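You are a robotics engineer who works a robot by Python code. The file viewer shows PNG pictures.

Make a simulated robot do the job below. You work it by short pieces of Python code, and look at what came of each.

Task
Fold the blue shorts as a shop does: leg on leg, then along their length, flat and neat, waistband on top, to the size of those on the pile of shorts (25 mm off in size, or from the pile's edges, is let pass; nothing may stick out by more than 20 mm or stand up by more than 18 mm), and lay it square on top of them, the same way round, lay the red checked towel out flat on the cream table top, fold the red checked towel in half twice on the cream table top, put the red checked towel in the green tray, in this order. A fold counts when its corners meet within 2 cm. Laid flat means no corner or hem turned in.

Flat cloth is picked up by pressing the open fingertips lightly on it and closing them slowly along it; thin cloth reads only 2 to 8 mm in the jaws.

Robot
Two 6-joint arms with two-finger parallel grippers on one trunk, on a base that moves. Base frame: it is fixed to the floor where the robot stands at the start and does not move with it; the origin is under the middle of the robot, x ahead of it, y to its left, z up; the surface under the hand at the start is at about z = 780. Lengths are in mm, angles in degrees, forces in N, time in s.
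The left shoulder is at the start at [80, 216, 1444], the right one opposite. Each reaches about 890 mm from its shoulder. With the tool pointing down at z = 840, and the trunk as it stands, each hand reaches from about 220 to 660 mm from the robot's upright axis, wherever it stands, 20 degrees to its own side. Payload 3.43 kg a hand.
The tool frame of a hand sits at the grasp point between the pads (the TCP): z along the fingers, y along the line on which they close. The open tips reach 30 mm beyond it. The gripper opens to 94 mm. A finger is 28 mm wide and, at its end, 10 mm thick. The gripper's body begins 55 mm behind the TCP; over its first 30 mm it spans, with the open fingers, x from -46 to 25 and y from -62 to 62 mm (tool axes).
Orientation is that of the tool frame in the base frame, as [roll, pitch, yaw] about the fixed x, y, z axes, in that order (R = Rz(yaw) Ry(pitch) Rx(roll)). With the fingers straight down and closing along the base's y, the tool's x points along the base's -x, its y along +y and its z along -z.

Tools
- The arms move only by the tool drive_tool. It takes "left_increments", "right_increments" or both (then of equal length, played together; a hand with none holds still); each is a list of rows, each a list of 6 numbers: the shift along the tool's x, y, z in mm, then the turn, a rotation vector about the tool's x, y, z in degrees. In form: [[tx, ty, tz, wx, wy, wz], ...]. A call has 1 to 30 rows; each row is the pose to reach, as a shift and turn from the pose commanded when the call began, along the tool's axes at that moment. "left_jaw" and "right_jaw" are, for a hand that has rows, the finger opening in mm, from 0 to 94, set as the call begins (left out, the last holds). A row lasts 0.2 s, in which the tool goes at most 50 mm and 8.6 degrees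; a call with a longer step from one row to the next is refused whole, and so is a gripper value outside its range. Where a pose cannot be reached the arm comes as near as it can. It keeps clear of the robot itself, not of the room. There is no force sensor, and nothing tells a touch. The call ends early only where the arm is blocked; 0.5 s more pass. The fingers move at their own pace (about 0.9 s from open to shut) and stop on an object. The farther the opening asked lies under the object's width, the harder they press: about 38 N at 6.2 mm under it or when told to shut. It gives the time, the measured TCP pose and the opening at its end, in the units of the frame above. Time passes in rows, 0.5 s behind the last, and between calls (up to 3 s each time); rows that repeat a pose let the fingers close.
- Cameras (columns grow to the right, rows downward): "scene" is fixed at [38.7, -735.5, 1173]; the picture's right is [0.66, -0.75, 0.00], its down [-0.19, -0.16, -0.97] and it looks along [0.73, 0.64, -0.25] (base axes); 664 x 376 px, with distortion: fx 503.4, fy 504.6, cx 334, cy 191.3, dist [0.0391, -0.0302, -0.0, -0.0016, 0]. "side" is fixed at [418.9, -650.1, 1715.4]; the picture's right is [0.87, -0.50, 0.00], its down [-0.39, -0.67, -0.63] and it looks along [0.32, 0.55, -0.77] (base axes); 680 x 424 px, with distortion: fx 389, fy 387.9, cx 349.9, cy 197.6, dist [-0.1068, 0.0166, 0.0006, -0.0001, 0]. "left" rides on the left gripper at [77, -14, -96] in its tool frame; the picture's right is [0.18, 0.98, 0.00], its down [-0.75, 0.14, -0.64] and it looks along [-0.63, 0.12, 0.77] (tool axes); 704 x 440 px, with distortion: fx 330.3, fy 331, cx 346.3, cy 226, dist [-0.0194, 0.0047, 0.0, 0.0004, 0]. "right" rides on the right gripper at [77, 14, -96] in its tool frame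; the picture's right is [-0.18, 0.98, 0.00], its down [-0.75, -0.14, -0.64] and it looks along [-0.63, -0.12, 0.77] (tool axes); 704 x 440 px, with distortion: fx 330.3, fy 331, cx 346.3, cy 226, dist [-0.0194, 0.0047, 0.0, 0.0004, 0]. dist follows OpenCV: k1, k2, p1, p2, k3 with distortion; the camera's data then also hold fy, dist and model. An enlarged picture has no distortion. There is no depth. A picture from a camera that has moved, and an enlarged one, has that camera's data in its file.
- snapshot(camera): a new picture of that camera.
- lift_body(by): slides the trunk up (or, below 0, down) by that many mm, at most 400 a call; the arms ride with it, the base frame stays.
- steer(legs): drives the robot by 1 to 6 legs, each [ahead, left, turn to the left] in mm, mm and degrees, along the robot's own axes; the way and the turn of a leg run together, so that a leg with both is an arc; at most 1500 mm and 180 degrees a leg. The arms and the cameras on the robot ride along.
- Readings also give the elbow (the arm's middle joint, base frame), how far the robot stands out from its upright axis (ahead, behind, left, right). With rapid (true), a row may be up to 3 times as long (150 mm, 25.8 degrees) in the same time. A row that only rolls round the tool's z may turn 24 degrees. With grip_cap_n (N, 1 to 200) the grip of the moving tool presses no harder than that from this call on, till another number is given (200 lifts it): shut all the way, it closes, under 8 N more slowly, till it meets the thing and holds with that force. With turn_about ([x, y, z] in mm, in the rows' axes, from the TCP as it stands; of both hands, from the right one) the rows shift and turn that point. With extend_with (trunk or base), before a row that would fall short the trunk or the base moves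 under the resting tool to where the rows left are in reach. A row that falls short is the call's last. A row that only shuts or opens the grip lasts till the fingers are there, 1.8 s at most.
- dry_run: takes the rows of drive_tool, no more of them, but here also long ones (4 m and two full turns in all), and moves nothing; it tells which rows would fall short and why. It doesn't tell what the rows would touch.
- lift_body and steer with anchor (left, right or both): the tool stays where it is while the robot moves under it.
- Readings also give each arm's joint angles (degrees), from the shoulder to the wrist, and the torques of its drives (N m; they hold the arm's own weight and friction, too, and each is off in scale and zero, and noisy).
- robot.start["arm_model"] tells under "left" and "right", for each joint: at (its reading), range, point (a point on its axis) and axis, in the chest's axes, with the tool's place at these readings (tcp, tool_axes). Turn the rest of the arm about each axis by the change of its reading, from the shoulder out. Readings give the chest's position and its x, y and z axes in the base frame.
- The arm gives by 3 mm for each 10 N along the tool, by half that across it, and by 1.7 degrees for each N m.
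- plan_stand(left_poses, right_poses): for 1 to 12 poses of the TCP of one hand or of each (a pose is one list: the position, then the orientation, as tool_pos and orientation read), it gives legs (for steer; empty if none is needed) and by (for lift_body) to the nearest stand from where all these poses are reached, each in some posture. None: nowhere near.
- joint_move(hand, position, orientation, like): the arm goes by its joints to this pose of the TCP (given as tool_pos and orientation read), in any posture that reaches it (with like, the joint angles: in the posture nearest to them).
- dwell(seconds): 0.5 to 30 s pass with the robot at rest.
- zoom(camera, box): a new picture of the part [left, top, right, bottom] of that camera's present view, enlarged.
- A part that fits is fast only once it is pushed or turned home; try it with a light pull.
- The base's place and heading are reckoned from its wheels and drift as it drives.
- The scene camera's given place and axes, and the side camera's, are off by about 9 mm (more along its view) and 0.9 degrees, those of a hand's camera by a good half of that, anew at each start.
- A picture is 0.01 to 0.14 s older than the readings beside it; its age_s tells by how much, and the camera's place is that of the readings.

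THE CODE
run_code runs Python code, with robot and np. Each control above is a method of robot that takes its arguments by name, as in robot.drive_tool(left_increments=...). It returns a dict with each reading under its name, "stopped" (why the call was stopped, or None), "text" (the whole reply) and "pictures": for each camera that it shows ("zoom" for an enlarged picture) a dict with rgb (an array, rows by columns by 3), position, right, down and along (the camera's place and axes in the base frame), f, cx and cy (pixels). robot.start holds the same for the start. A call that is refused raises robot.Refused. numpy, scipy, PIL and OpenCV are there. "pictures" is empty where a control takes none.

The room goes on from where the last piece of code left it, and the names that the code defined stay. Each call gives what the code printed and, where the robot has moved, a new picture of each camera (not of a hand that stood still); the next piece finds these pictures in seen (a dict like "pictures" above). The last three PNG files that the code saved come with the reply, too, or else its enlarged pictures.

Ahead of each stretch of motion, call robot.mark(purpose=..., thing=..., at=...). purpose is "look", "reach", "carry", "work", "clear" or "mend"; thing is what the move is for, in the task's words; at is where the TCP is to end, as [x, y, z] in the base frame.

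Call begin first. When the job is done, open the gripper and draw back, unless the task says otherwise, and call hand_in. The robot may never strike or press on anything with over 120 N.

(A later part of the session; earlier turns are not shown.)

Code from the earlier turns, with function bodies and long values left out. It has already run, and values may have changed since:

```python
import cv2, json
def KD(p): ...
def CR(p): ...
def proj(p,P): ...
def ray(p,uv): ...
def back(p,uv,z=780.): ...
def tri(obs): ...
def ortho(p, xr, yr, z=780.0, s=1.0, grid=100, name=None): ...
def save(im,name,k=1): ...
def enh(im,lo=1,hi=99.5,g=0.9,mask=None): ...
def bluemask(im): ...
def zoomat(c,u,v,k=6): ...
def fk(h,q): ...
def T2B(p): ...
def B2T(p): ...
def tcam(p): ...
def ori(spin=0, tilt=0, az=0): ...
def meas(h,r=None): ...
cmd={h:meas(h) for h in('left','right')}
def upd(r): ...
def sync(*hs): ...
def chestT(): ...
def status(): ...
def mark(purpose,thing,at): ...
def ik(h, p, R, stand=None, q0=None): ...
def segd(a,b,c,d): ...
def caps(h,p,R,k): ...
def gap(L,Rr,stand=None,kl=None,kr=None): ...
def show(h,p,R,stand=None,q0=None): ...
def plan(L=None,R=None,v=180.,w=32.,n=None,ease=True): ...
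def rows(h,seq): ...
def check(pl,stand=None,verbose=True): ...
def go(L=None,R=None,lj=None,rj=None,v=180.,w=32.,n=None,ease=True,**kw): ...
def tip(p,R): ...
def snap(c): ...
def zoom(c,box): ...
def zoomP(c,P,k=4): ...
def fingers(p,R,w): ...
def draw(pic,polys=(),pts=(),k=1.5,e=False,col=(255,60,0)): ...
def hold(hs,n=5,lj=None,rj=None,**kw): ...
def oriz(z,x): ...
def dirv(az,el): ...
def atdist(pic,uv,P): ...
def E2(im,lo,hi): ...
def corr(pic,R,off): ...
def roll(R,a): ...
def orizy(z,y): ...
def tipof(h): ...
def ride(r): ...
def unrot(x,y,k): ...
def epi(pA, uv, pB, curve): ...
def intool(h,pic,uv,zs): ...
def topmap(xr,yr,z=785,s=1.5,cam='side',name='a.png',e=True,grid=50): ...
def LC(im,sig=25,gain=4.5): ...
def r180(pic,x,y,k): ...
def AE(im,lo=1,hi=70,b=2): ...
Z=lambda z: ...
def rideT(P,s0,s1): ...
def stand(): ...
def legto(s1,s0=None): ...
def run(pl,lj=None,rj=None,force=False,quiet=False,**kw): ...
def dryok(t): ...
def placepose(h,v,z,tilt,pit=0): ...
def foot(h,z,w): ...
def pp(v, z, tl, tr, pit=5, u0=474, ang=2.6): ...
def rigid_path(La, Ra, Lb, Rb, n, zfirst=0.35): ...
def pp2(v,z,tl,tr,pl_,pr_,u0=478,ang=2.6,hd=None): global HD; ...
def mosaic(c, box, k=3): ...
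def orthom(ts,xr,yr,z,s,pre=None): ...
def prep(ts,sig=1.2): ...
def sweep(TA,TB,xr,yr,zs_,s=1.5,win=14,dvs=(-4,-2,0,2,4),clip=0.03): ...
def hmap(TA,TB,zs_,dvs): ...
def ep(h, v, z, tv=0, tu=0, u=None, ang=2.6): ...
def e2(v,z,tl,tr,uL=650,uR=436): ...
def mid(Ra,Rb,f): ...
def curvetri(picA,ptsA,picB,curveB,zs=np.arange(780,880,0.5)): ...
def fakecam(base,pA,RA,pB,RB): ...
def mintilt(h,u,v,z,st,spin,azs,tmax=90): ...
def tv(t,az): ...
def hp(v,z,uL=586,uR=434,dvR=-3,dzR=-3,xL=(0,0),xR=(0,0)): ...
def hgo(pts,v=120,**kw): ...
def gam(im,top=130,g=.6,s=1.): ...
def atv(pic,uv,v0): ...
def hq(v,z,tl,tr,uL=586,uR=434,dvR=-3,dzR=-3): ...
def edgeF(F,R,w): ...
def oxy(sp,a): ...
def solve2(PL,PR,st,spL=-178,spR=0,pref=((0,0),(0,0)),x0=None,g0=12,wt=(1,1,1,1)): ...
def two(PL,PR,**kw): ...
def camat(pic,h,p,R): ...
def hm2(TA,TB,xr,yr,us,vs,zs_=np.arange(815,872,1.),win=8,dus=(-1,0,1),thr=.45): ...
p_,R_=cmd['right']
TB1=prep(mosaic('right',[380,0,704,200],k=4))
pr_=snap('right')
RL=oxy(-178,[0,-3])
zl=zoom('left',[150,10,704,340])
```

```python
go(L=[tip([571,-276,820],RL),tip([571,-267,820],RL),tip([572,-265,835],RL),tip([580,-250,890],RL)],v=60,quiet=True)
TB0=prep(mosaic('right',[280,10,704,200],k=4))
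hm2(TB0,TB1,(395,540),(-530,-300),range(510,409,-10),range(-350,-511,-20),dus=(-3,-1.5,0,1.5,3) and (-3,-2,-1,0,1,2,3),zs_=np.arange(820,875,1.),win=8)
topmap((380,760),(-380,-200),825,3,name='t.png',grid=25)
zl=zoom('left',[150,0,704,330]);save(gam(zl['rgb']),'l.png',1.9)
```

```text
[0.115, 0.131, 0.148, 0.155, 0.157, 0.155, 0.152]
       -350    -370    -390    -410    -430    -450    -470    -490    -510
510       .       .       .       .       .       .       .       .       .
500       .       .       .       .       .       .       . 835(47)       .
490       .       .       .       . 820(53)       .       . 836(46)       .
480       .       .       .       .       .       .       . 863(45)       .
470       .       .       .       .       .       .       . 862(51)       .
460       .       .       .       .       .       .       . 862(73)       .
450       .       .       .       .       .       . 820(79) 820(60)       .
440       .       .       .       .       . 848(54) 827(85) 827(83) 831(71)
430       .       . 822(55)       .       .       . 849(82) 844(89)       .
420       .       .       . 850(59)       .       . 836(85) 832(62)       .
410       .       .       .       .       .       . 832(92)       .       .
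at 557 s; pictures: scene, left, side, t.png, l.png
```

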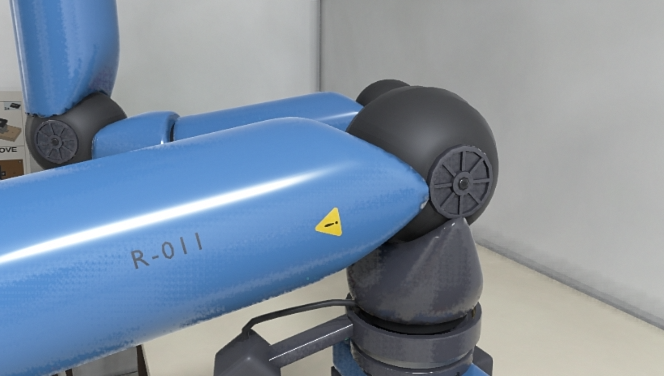

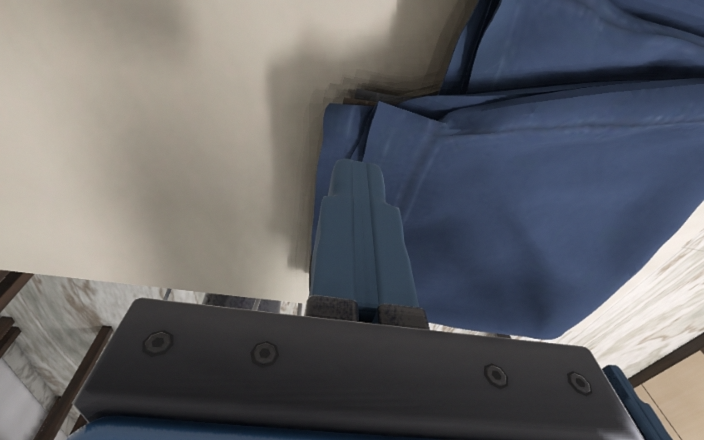

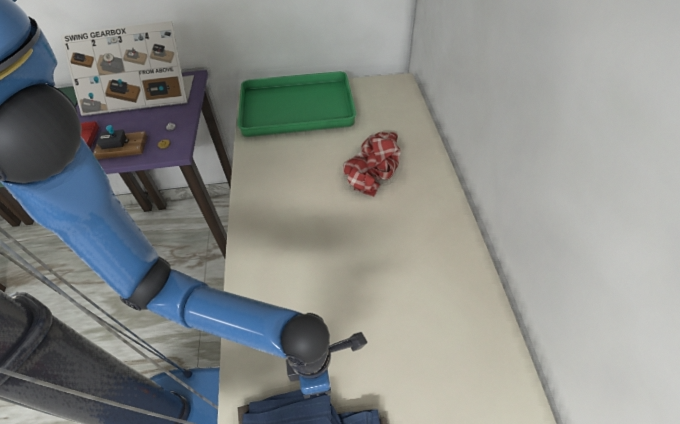

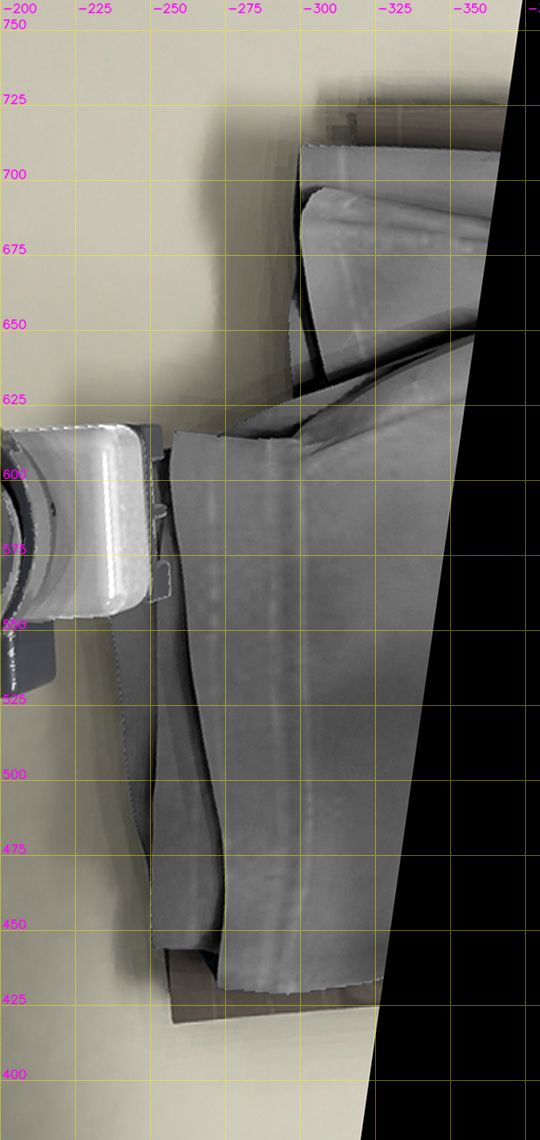

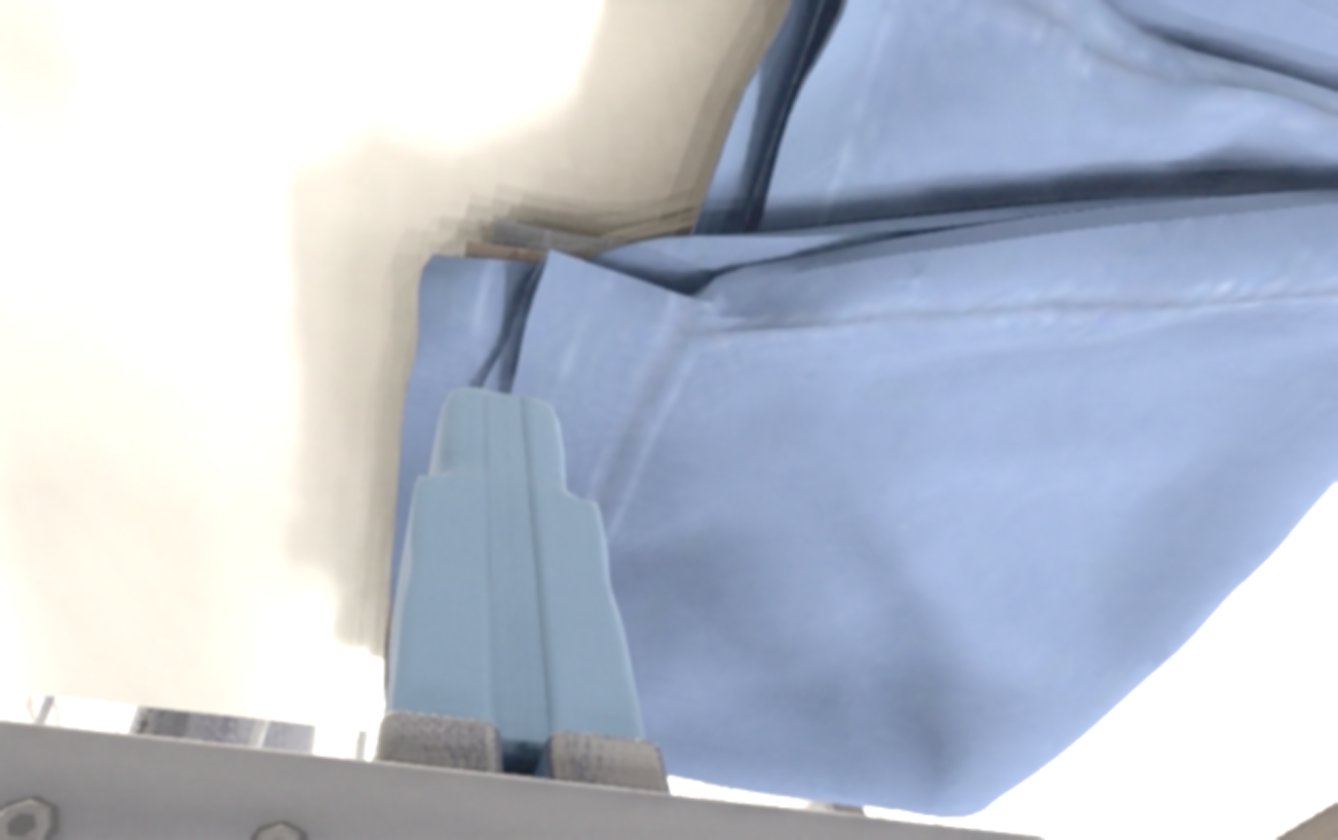

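```python
TA=prep(mosaic('left',[380,100,704,345],k=4));TB=prep(mosaic('right',[280,10,704,290],k=4))
xr=(400,660);yr=(-540,-260);zs_=np.arange(822,870,1.);dvs=(1,3,5,7,9,11)
S=sweep(TA,TB,xr,yr,zs_,win=10,dvs=dvs,s=1.5);print([round(float(S[:,i].max(0).mean()),3) for i in range(len(dvs))]);Sm=S.max(1);Zm=zs_[Sm.argmax(0)];C=Sm.max(0)
print('    '+' '.join('%7d'%v_ for v_ in range(-300,-521,-20)))
for u in list(range(620,500,-30))+list(range(500,409,-10)):
    i=int((xr[1]-u)*1.5)
    print(u,' '.join(('%3d(%2d)'%(Zm[i,int((yr[1]-v_)*1.5)],100*C[i,int((yr[1]-v_)*1.5)]) if C[i,int((yr[1]-v_)*1.5)]>0.42 else '      .') for v_ in range(-300,-521,-20)))
zr=zoom('right',[270,0,704,270]);save(enh(zr['rgb']),'r.png',1.9)
zl=zoom('left',[380,60,704,350]);save(enh(zl['rgb']),'l.png',1.9)
```

```text
[0.156, 0.149, 0.147, 0.145, 0.15, 0.15]
       -300    -320    -340    -360    -380    -400    -420    -440    -460    -480    -500    -520
620       .       .       . 834(51)       .       .       .       .       .       .       .       .
590       .       .       .       .       . 836(44) 858(45)       .       .       . 842(55) 828(48)
560       .       .       .       .       .       .       .       .       .       . 851(61) 835(77)
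530 867(53) 827(47)       .       .       . 847(59)       . 855(43)       . 844(45)       . 835(64)
500       . 842(43)       .       .       .       .       . 848(57)       . 831(45)       .       .
490       .       .       .       .       .       .       . 850(47) 828(59)       .       .       .
480       .       .       .       .       .       . 836(48)       . 845(46)       .       .       .
470       .       .       .       .       . 853(42) 836(44)       . 855(48)       .       .       .
460       .       .       .       .       .       .       .       .       .       .       .       .
450       .       .       .       .       .       .       .       .       .       .       .       .
440       .       .       .       .       .       .       .       .       .       .       .       .
430       .       .       . 852(46)       .       . 858(42)       .       .       .       .       .
420       .       .       .       .       .       .       . 848(46)       .       .       .       .
410       .       .       .       .       .       .       .       .       .       .       .       .
at 557 s; pictures: r.png, l.png
```

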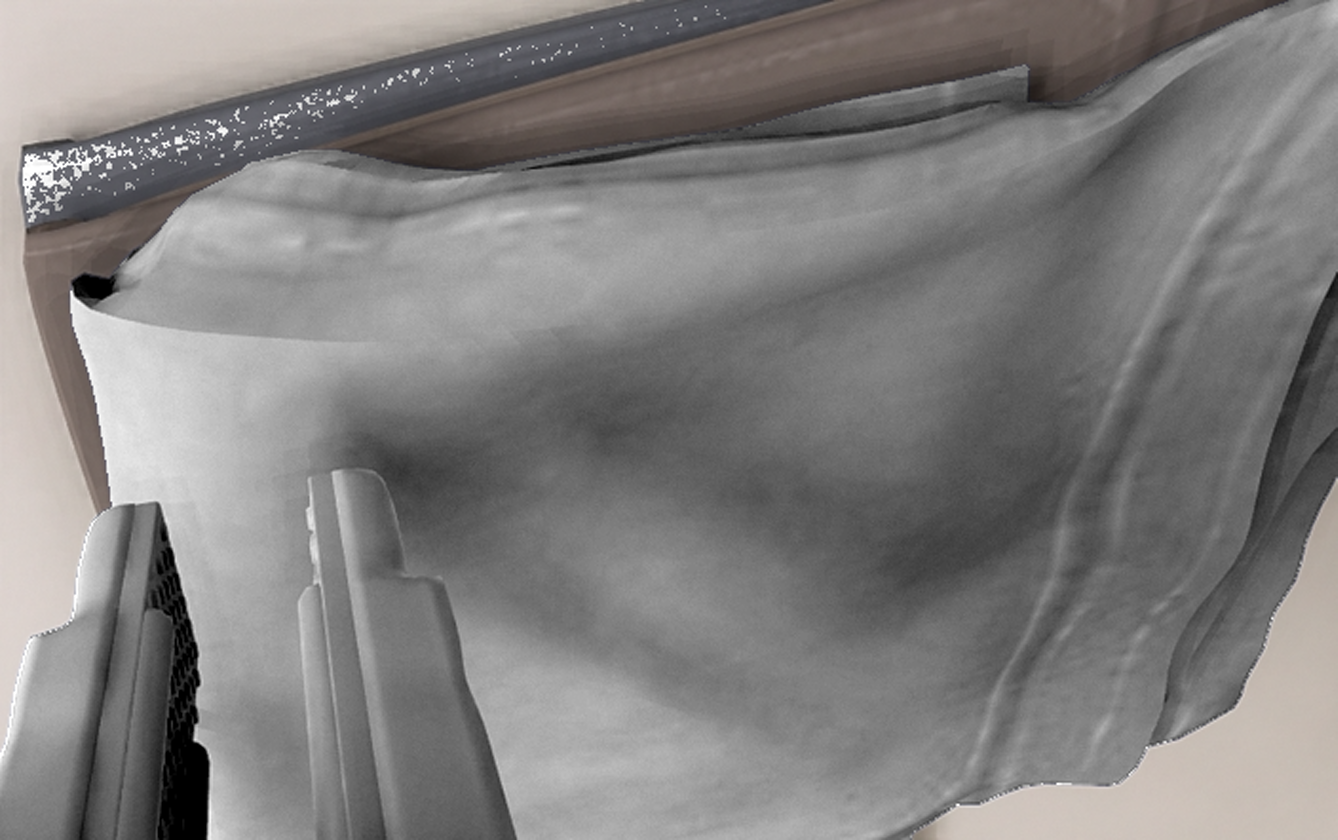

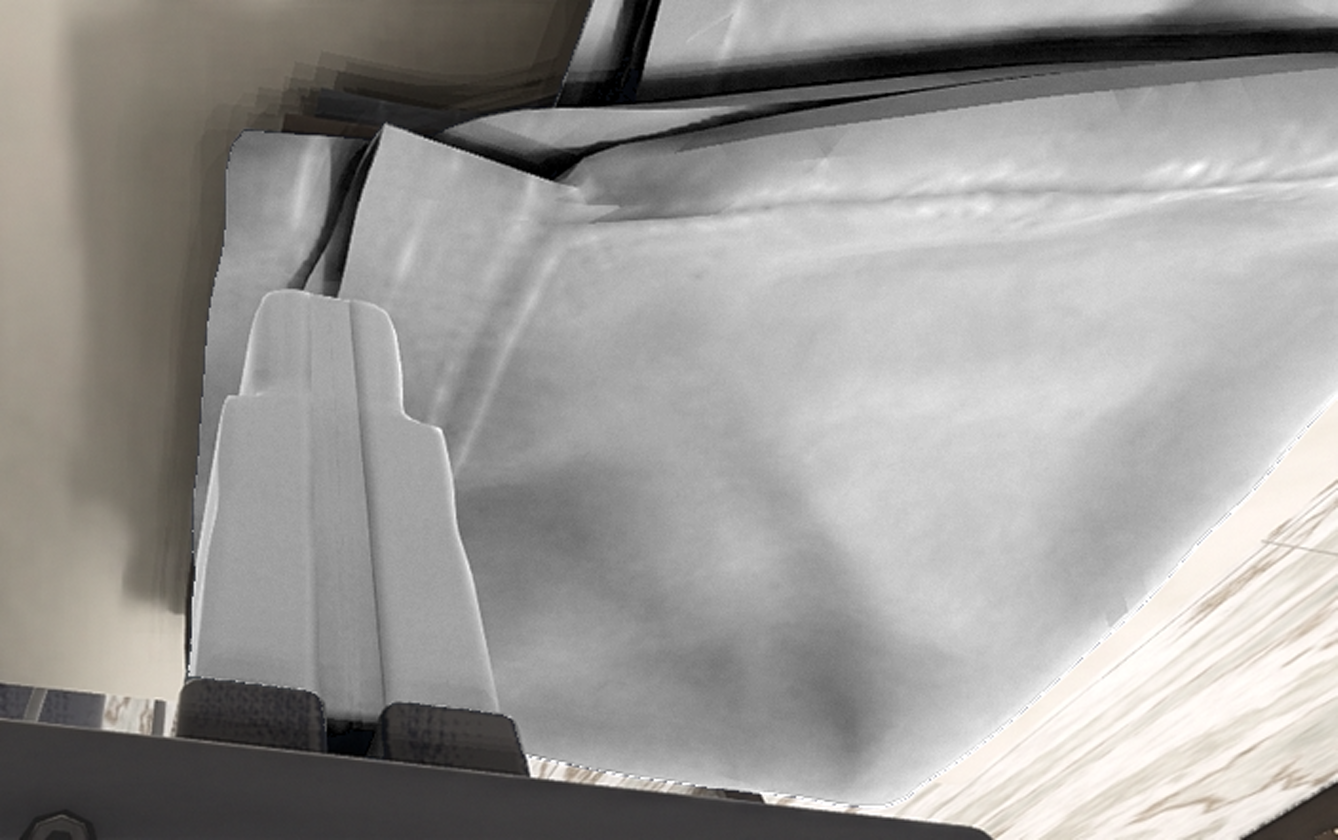

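```python
TB0=TB
mark('reach','blue shorts',[455,-430,923])
go(R=[tip([445,-428,893],oxy(0,[2,0]))],rj=60,v=100,quiet=True)
TB1=prep(mosaic('right',[170,20,620,290],k=4))
hm2(TB0,TB1,(395,600),(-540,-300),list(range(580,500,-25))+list(range(500,409,-10)),range(-330,-511,-20),dus=(-3,-2,-1,0,1,2,3),zs_=np.arange(820,875,1.),win=8)
```

```text
[0.163, 0.19, 0.24, 0.308, 0.342, 0.305, 0.249]
       -330    -350    -370    -390    -410    -430    -450    -470    -490    -510
580       .       .       . 825(82) 827(87)       .       .       .       .       .
555       .       .       . 829(48) 827(84)       .       .       . 827(60)       .
530 820(58)       .       . 825(69) 830(82) 820(58)       .       .       .       .
505 824(61)       .       .       . 822(66) 823(58)       .       .       .       .
500 823(53) 857(45)       .       . 823(53) 823(72) 826(68)       .       .       .
490 822(55) 826(51)       .       . 820(47) 822(80) 829(68) 821(85)       .       .
480 821(46) 827(55)       .       . 821(66) 825(73) 841(48) 825(49)       .       .
470 821(59) 825(65)       .       . 823(46) 830(69) 833(54)       .       .       .
460 823(78) 826(79) 828(77) 827(72) 828(47) 835(68) 839(63)       .       .       .
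450 824(81) 829(87) 831(87) 834(73) 838(66) 839(48) 843(63) 825(49)       .       .
440 827(83) 834(85) 837(89) 841(83) 843(79) 845(73) 846(76) 847(88) 832(83)       .
430 830(90) 835(89) 837(91) 839(87) 838(82) 839(91) 834(81) 847(88) 832(82)       .
420 835(88) 841(65) 838(93) 835(89) 836(96) 838(94) 830(82) 833(91) 829(57)       .
410       .       .       . 873(50)       . 864(64) 833(71) 829(93)       .       .
at 558 s; pictures: scene, right, side, 1041_zoom.png, 1042_zoom.png, 1043_zoom.png
```

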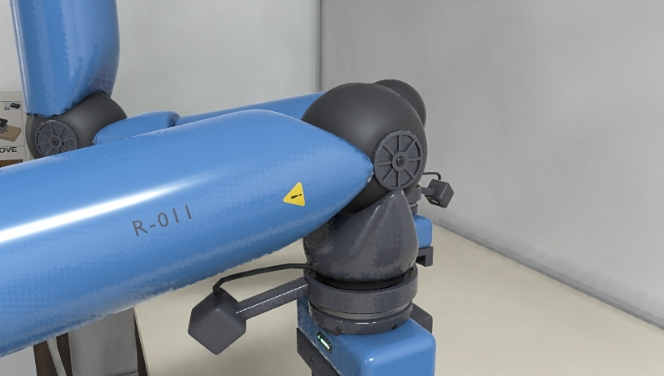

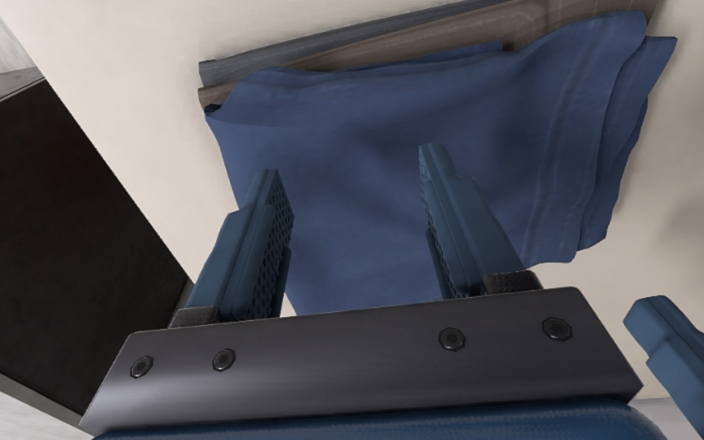

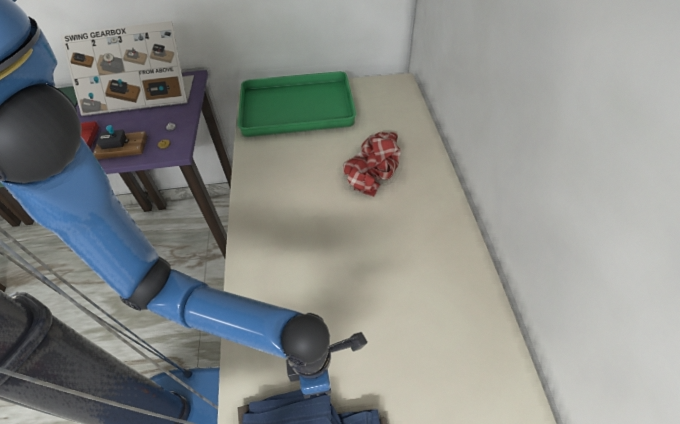

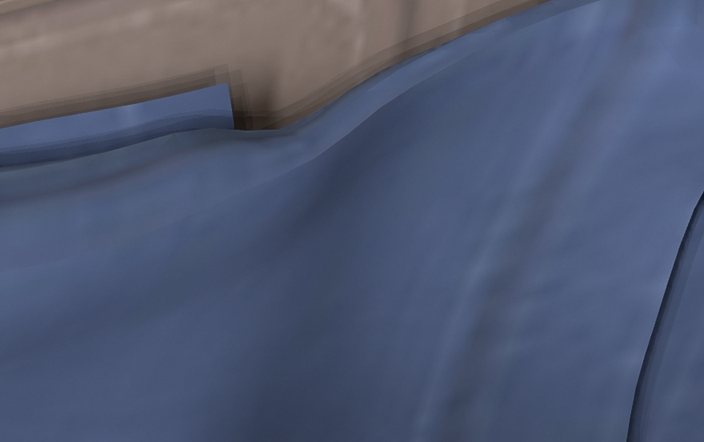

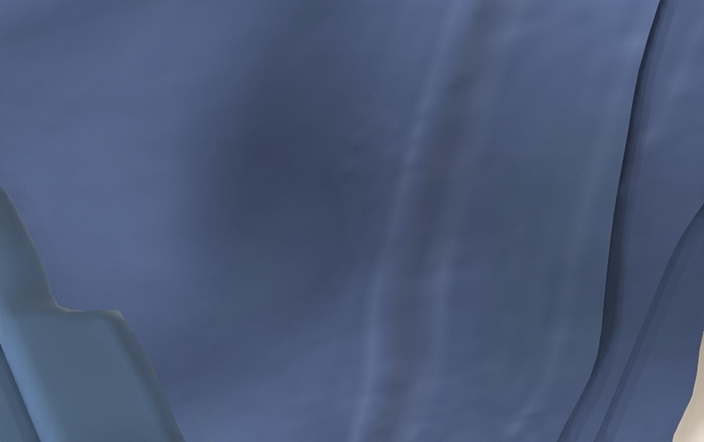

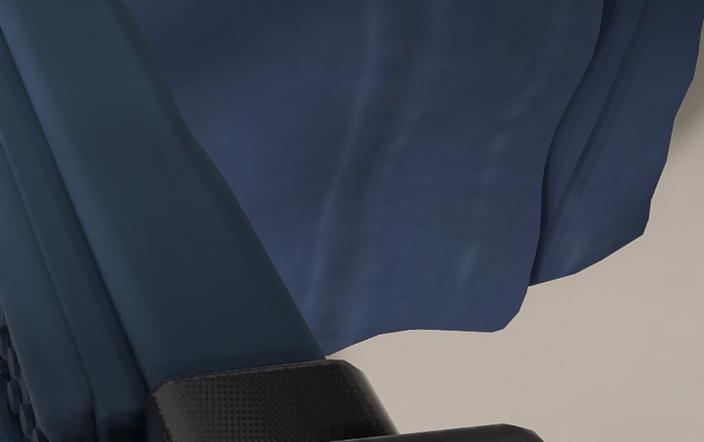

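```python
def sil(pic,u=440):
    im=pic['rgb'].astype(np.float32);m=cv2.GaussianBlur((im[...,2]-im[...,0])/(im[...,2]+1),(0,0),1.5)>0.3;out=[]
    for x in range(10,im.shape[1],35):
        ys=np.where(m[:,x])[0]
        if len(ys)==0: continue
        y=ys[0]
        while y+1<m.shape[0] and m[y+1,x]: y+=1
        d=ray(pic,(x,y))[0];P=pic['position']+d*(u-pic['position'][0])/d[0];out.append((int(P[1]),round(float(P[2]),1)))
    return out
SB=[428,270,620,360]
z0=zoom('left',SB);print(sil(z0))
RR=oxy(0,[2,0]);mark('work','blue shorts',tip([441,-455,829],RR)[0])
go(R=[tip([441,-455,868],RR),tip([441,-455,840],RR),tip([441,-455,829],RR)],rj=24,v=70)
zr=zoom('right',[170,20,560,262]);save(gam(zr['rgb']),'r0.png',1.5)
go(R=[tip([441,-455,860],RR),tip([445,-440,893],RR)],v=90,quiet=True)
z1=zoom('left',SB);print(sil(z1))
save(np.vstack([gam(z0['rgb']),gam(z1['rgb'])]),'l.png',1.4)
```

```text
[(-355, 860.1), (-363, 861.2), (-372, 862.3), (-380, 863.4), (-389, 864.2), (-398, 864.5), (-407, 865.1), (-416, 865.4), (-425, 865.7), (-434, 866.0), (-443, 866.6), (-452, 867.8), (-462, 867.8), (-473, 865.6), (-488, 858.3), (-504, 850.0), (-521, 840.8), (-540, 830.6), (-561, 818.2), (-585, 804.3)]
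right rows 7 margin 16 (j6 row 0) Dmax 544 elbow zmin 1102 dq 3 q end [-33.   3.   0.  87.   0. -88.  -2.]
arm gap 94 row 0
left [ 581.7 -249.1  918.6] err [ 1.7 -0.7 -1.4] ang 0.3 w 0.3 q [6.5, -7.7, 0.0, 109.0, 2.5, -99.6, -149.0]
right [ 440.  -454.5  859.3] err [0.  0.5 0.3] ang 0.3 w 23.5 q [-33.4, 2.3, 0.0, 87.7, 0.1, -88.0, -2.0]
chest [ 121.5 -221.6 1462.2] hdg -35.1 t 559.8 stopped None
[(-355, 859.0), (-363, 860.4), (-372, 861.5), (-380, 862.3), (-389, 863.2), (-398, 864.0), (-407, 864.3), (-416, 865.2), (-425, 865.5), (-435, 864.7), (-445, 864.1), (-454, 863.9), (-464, 863.6), (-476, 861.3), (-490, 854.7), (-506, 847.1), (-523, 838.4), (-542, 827.8), (-563, 815.5), (-587, 801.8)]
at 561 s; pictures: scene, right, side, r0.png, l.png
```

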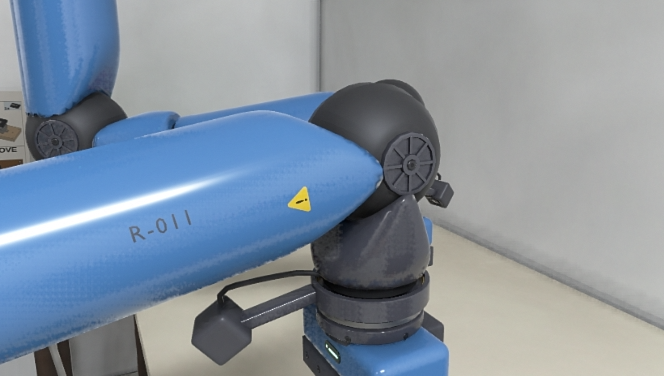

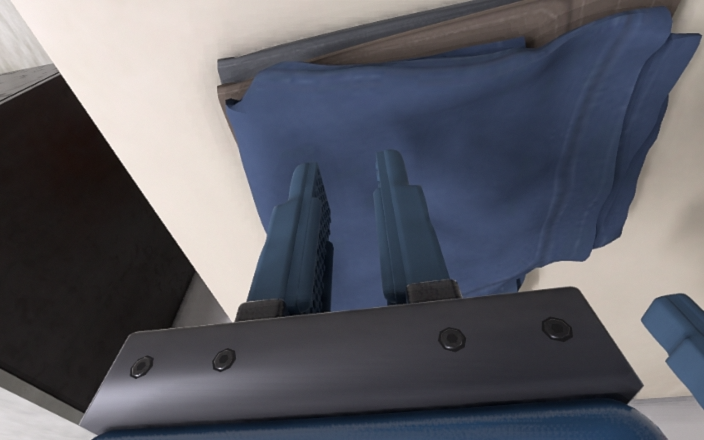

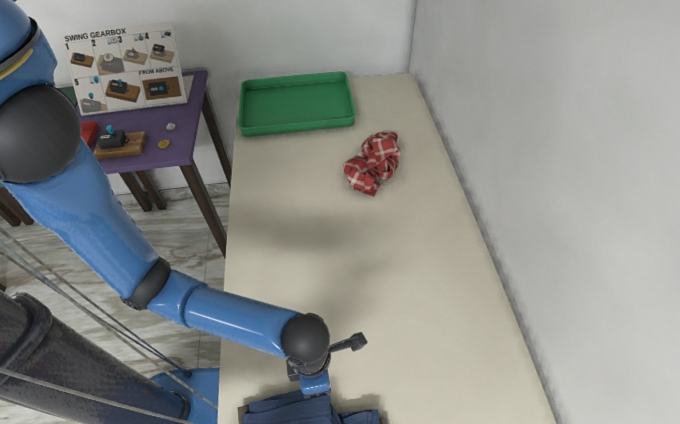

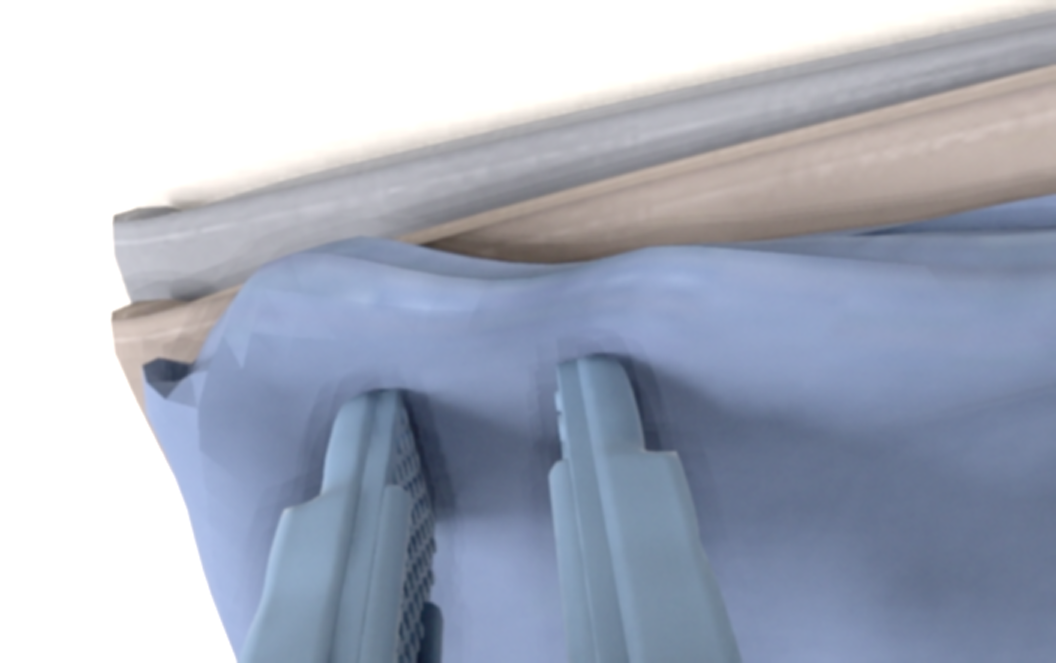

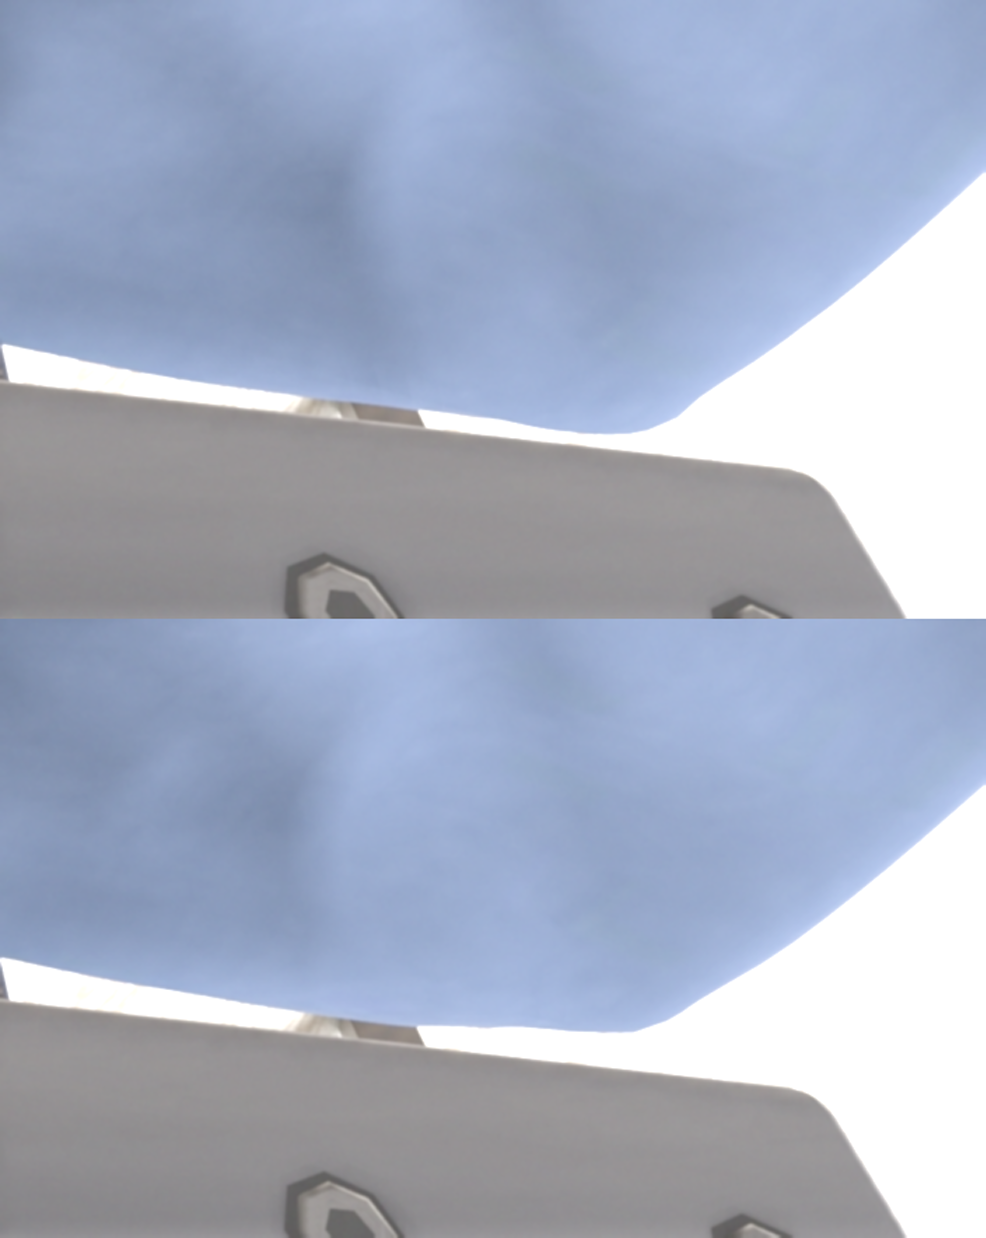

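```python
RR=oxy(0,[2,4]);mark('work','blue shorts',tip([438,-350,828],RR)[0])
go(R=[tip([440,-470,868],RR),tip([440,-476,845],RR),tip([440,-476,828],RR)],rj=0,v=80,quiet=True)
go(R=[tip([440,-450,828],oxy(0,[2,6]))],v=40)
zr=zoom('right',[120,20,704,340]);save(gam(zr['rgb']),'r0.png',1.9)
topmap((380,760),(-380,-200),825,3,name='t.png',grid=25)
```

```text
right rows 5 margin 27 (j6 row 0) Dmax 547 elbow zmin 1102 dq 1 q end [-30.   3.   0.  87.   6. -88.  -5.]
arm gap 123 row 4
left [ 581.7 -249.4  918.6] err [ 1.7 -0.9 -1.4] ang 0.3 w 0.3 q [6.5, -7.7, 0.0, 109.0, 2.5, -99.6, -149.0]
right [ 438.1 -453.4  858.9] err [-0.8 -0.2  1.1] ang 0.4 w 0.1 q [-30.5, 2.5, 0.0, 86.9, 6.0, -88.2, -5.0]
chest [ 121.5 -222.  1462.1] hdg -35.1 t 564.4 stopped None
at 565 s; pictures: scene, right, side, r0.png, t.png
```

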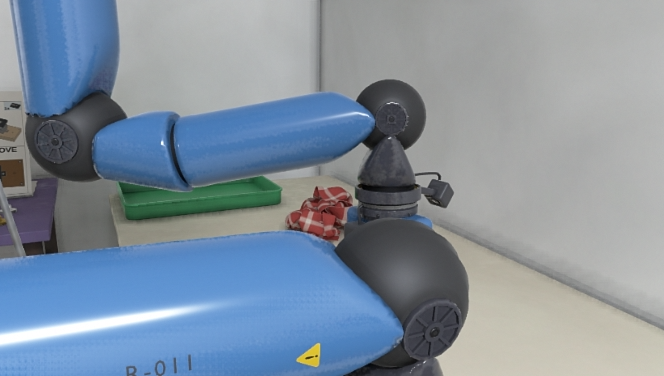

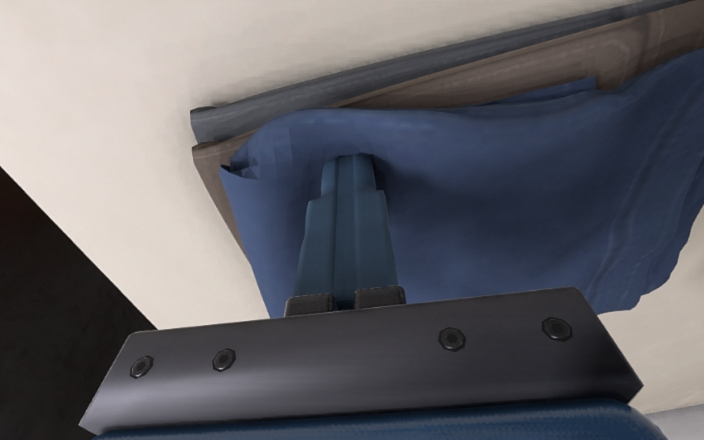

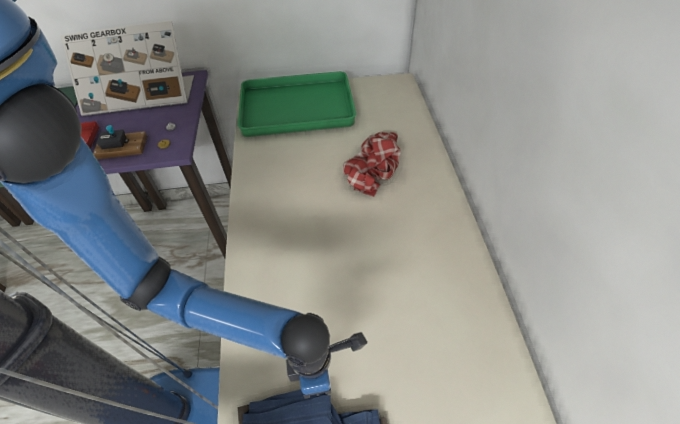

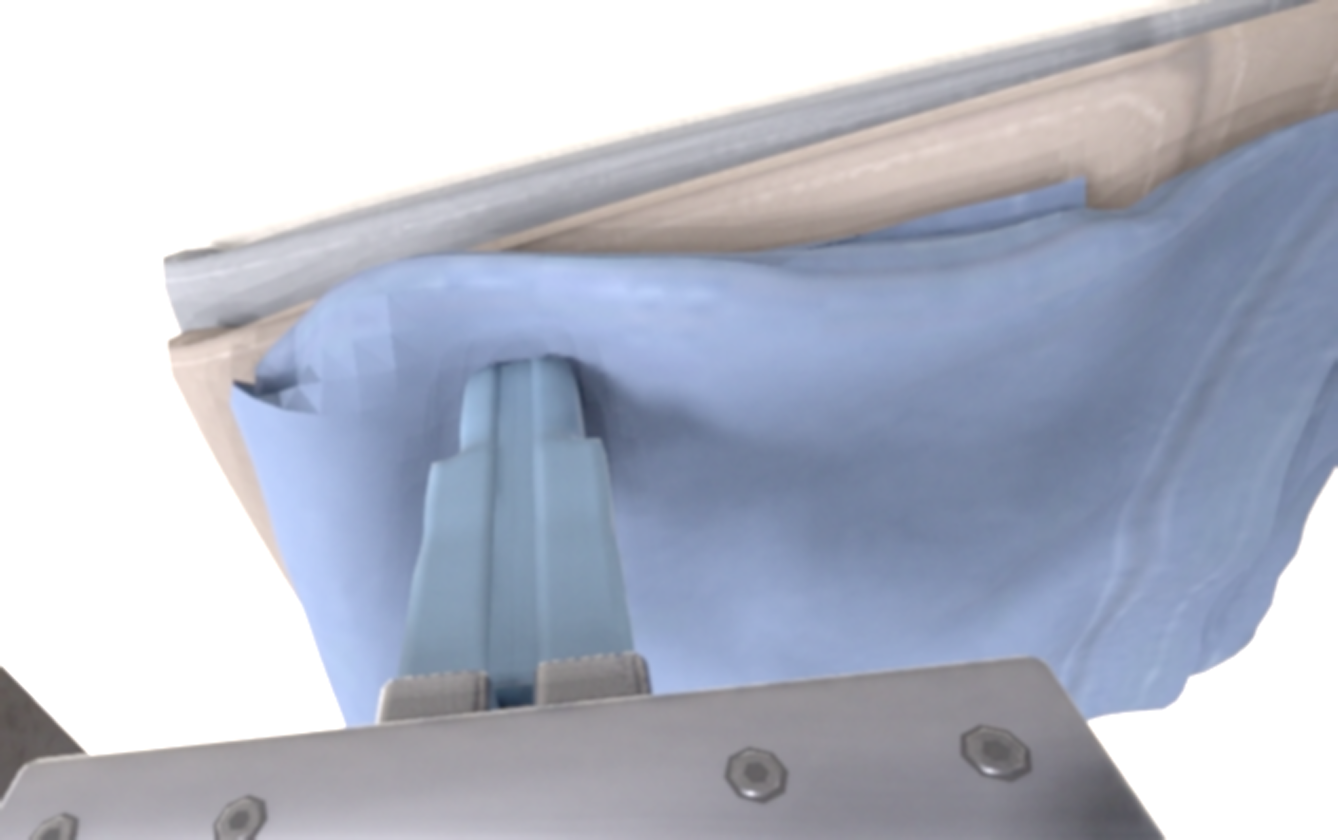

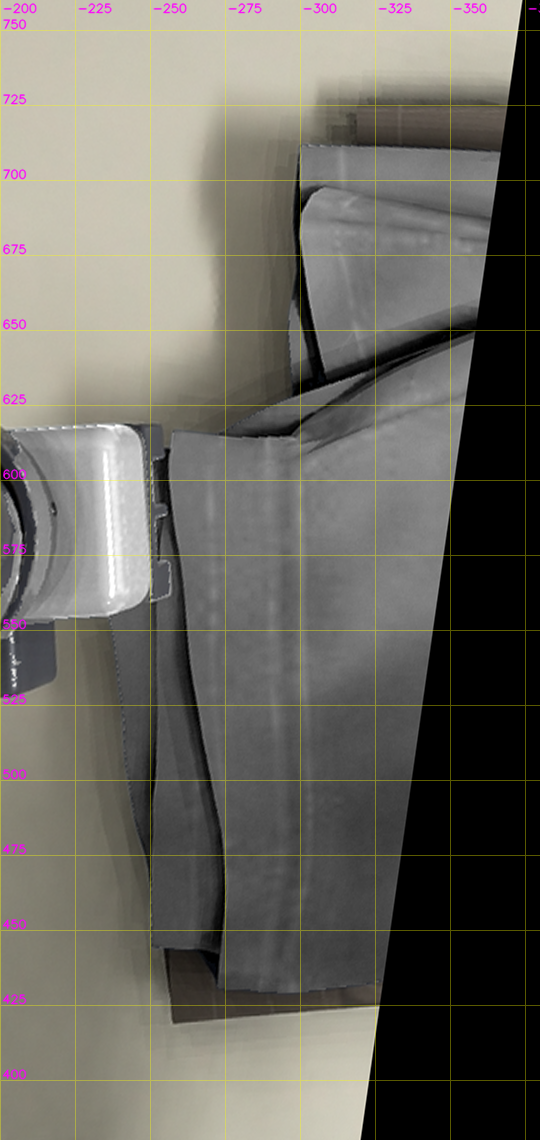

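```python
go(R=[tip([438,-410,827.5],oxy(0,[2,8])),tip([435,-365,827],oxy(0,[2,8])),tip([436,-358,845],oxy(0,[2,6])),tip([445,-375,893],oxy(0,[2,0]))],v=60)
z1=zoom('left',SB);print(sil(z1))
TB0=prep(mosaic('right',[100,30,560,290],k=4))
pr_=snap('right');save(gam(pr_['rgb']),'r.png',2)
save(np.vstack([gam(z0['rgb']),gam(z1['rgb'])]),'l.png',1.2)
topmap((380,760),(-380,-200),825,3,name='t.png',grid=25)
```

```text
right rows 14 margin 16 (j6 row 13) Dmax 546 elbow zmin 1101 dq 3 q end [-46.   4.   0.  97.  -0. -99.  10.]
arm gap 63 row 13
left [ 581.8 -249.3  918.6] err [ 1.8 -0.9 -1.4] ang 0.3 w 0.3 q [6.5, -7.7, 0.0, 109.0, 2.5, -99.6, -149.0]
right [ 443.4 -373.6  922.8] err [-0.5  1.4 -0.2] ang 0.5 w 0.1 q [-45.5, 3.6, 0.0, 97.6, 0.0, -99.1, 10.1]
chest [ 121.6 -221.9 1462.1] hdg -35.1 t 567.6 stopped None
[(-355, 857.3), (-363, 860.4), (-371, 863.1), (-380, 864.5), (-388, 865.3), (-397, 866.2), (-406, 866.5), (-415, 866.5), (-425, 865.7), (-435, 864.1), (-445, 863.0), (-455, 862.7), (-465, 862.7), (-478, 857.4), (-494, 848.8), (-510, 841.2), (-528, 831.5), (-548, 820.7), (-569, 809.2), (-591, 796.3)]
at 568 s; pictures: scene, right, side, r.png, l.png, t.png
```

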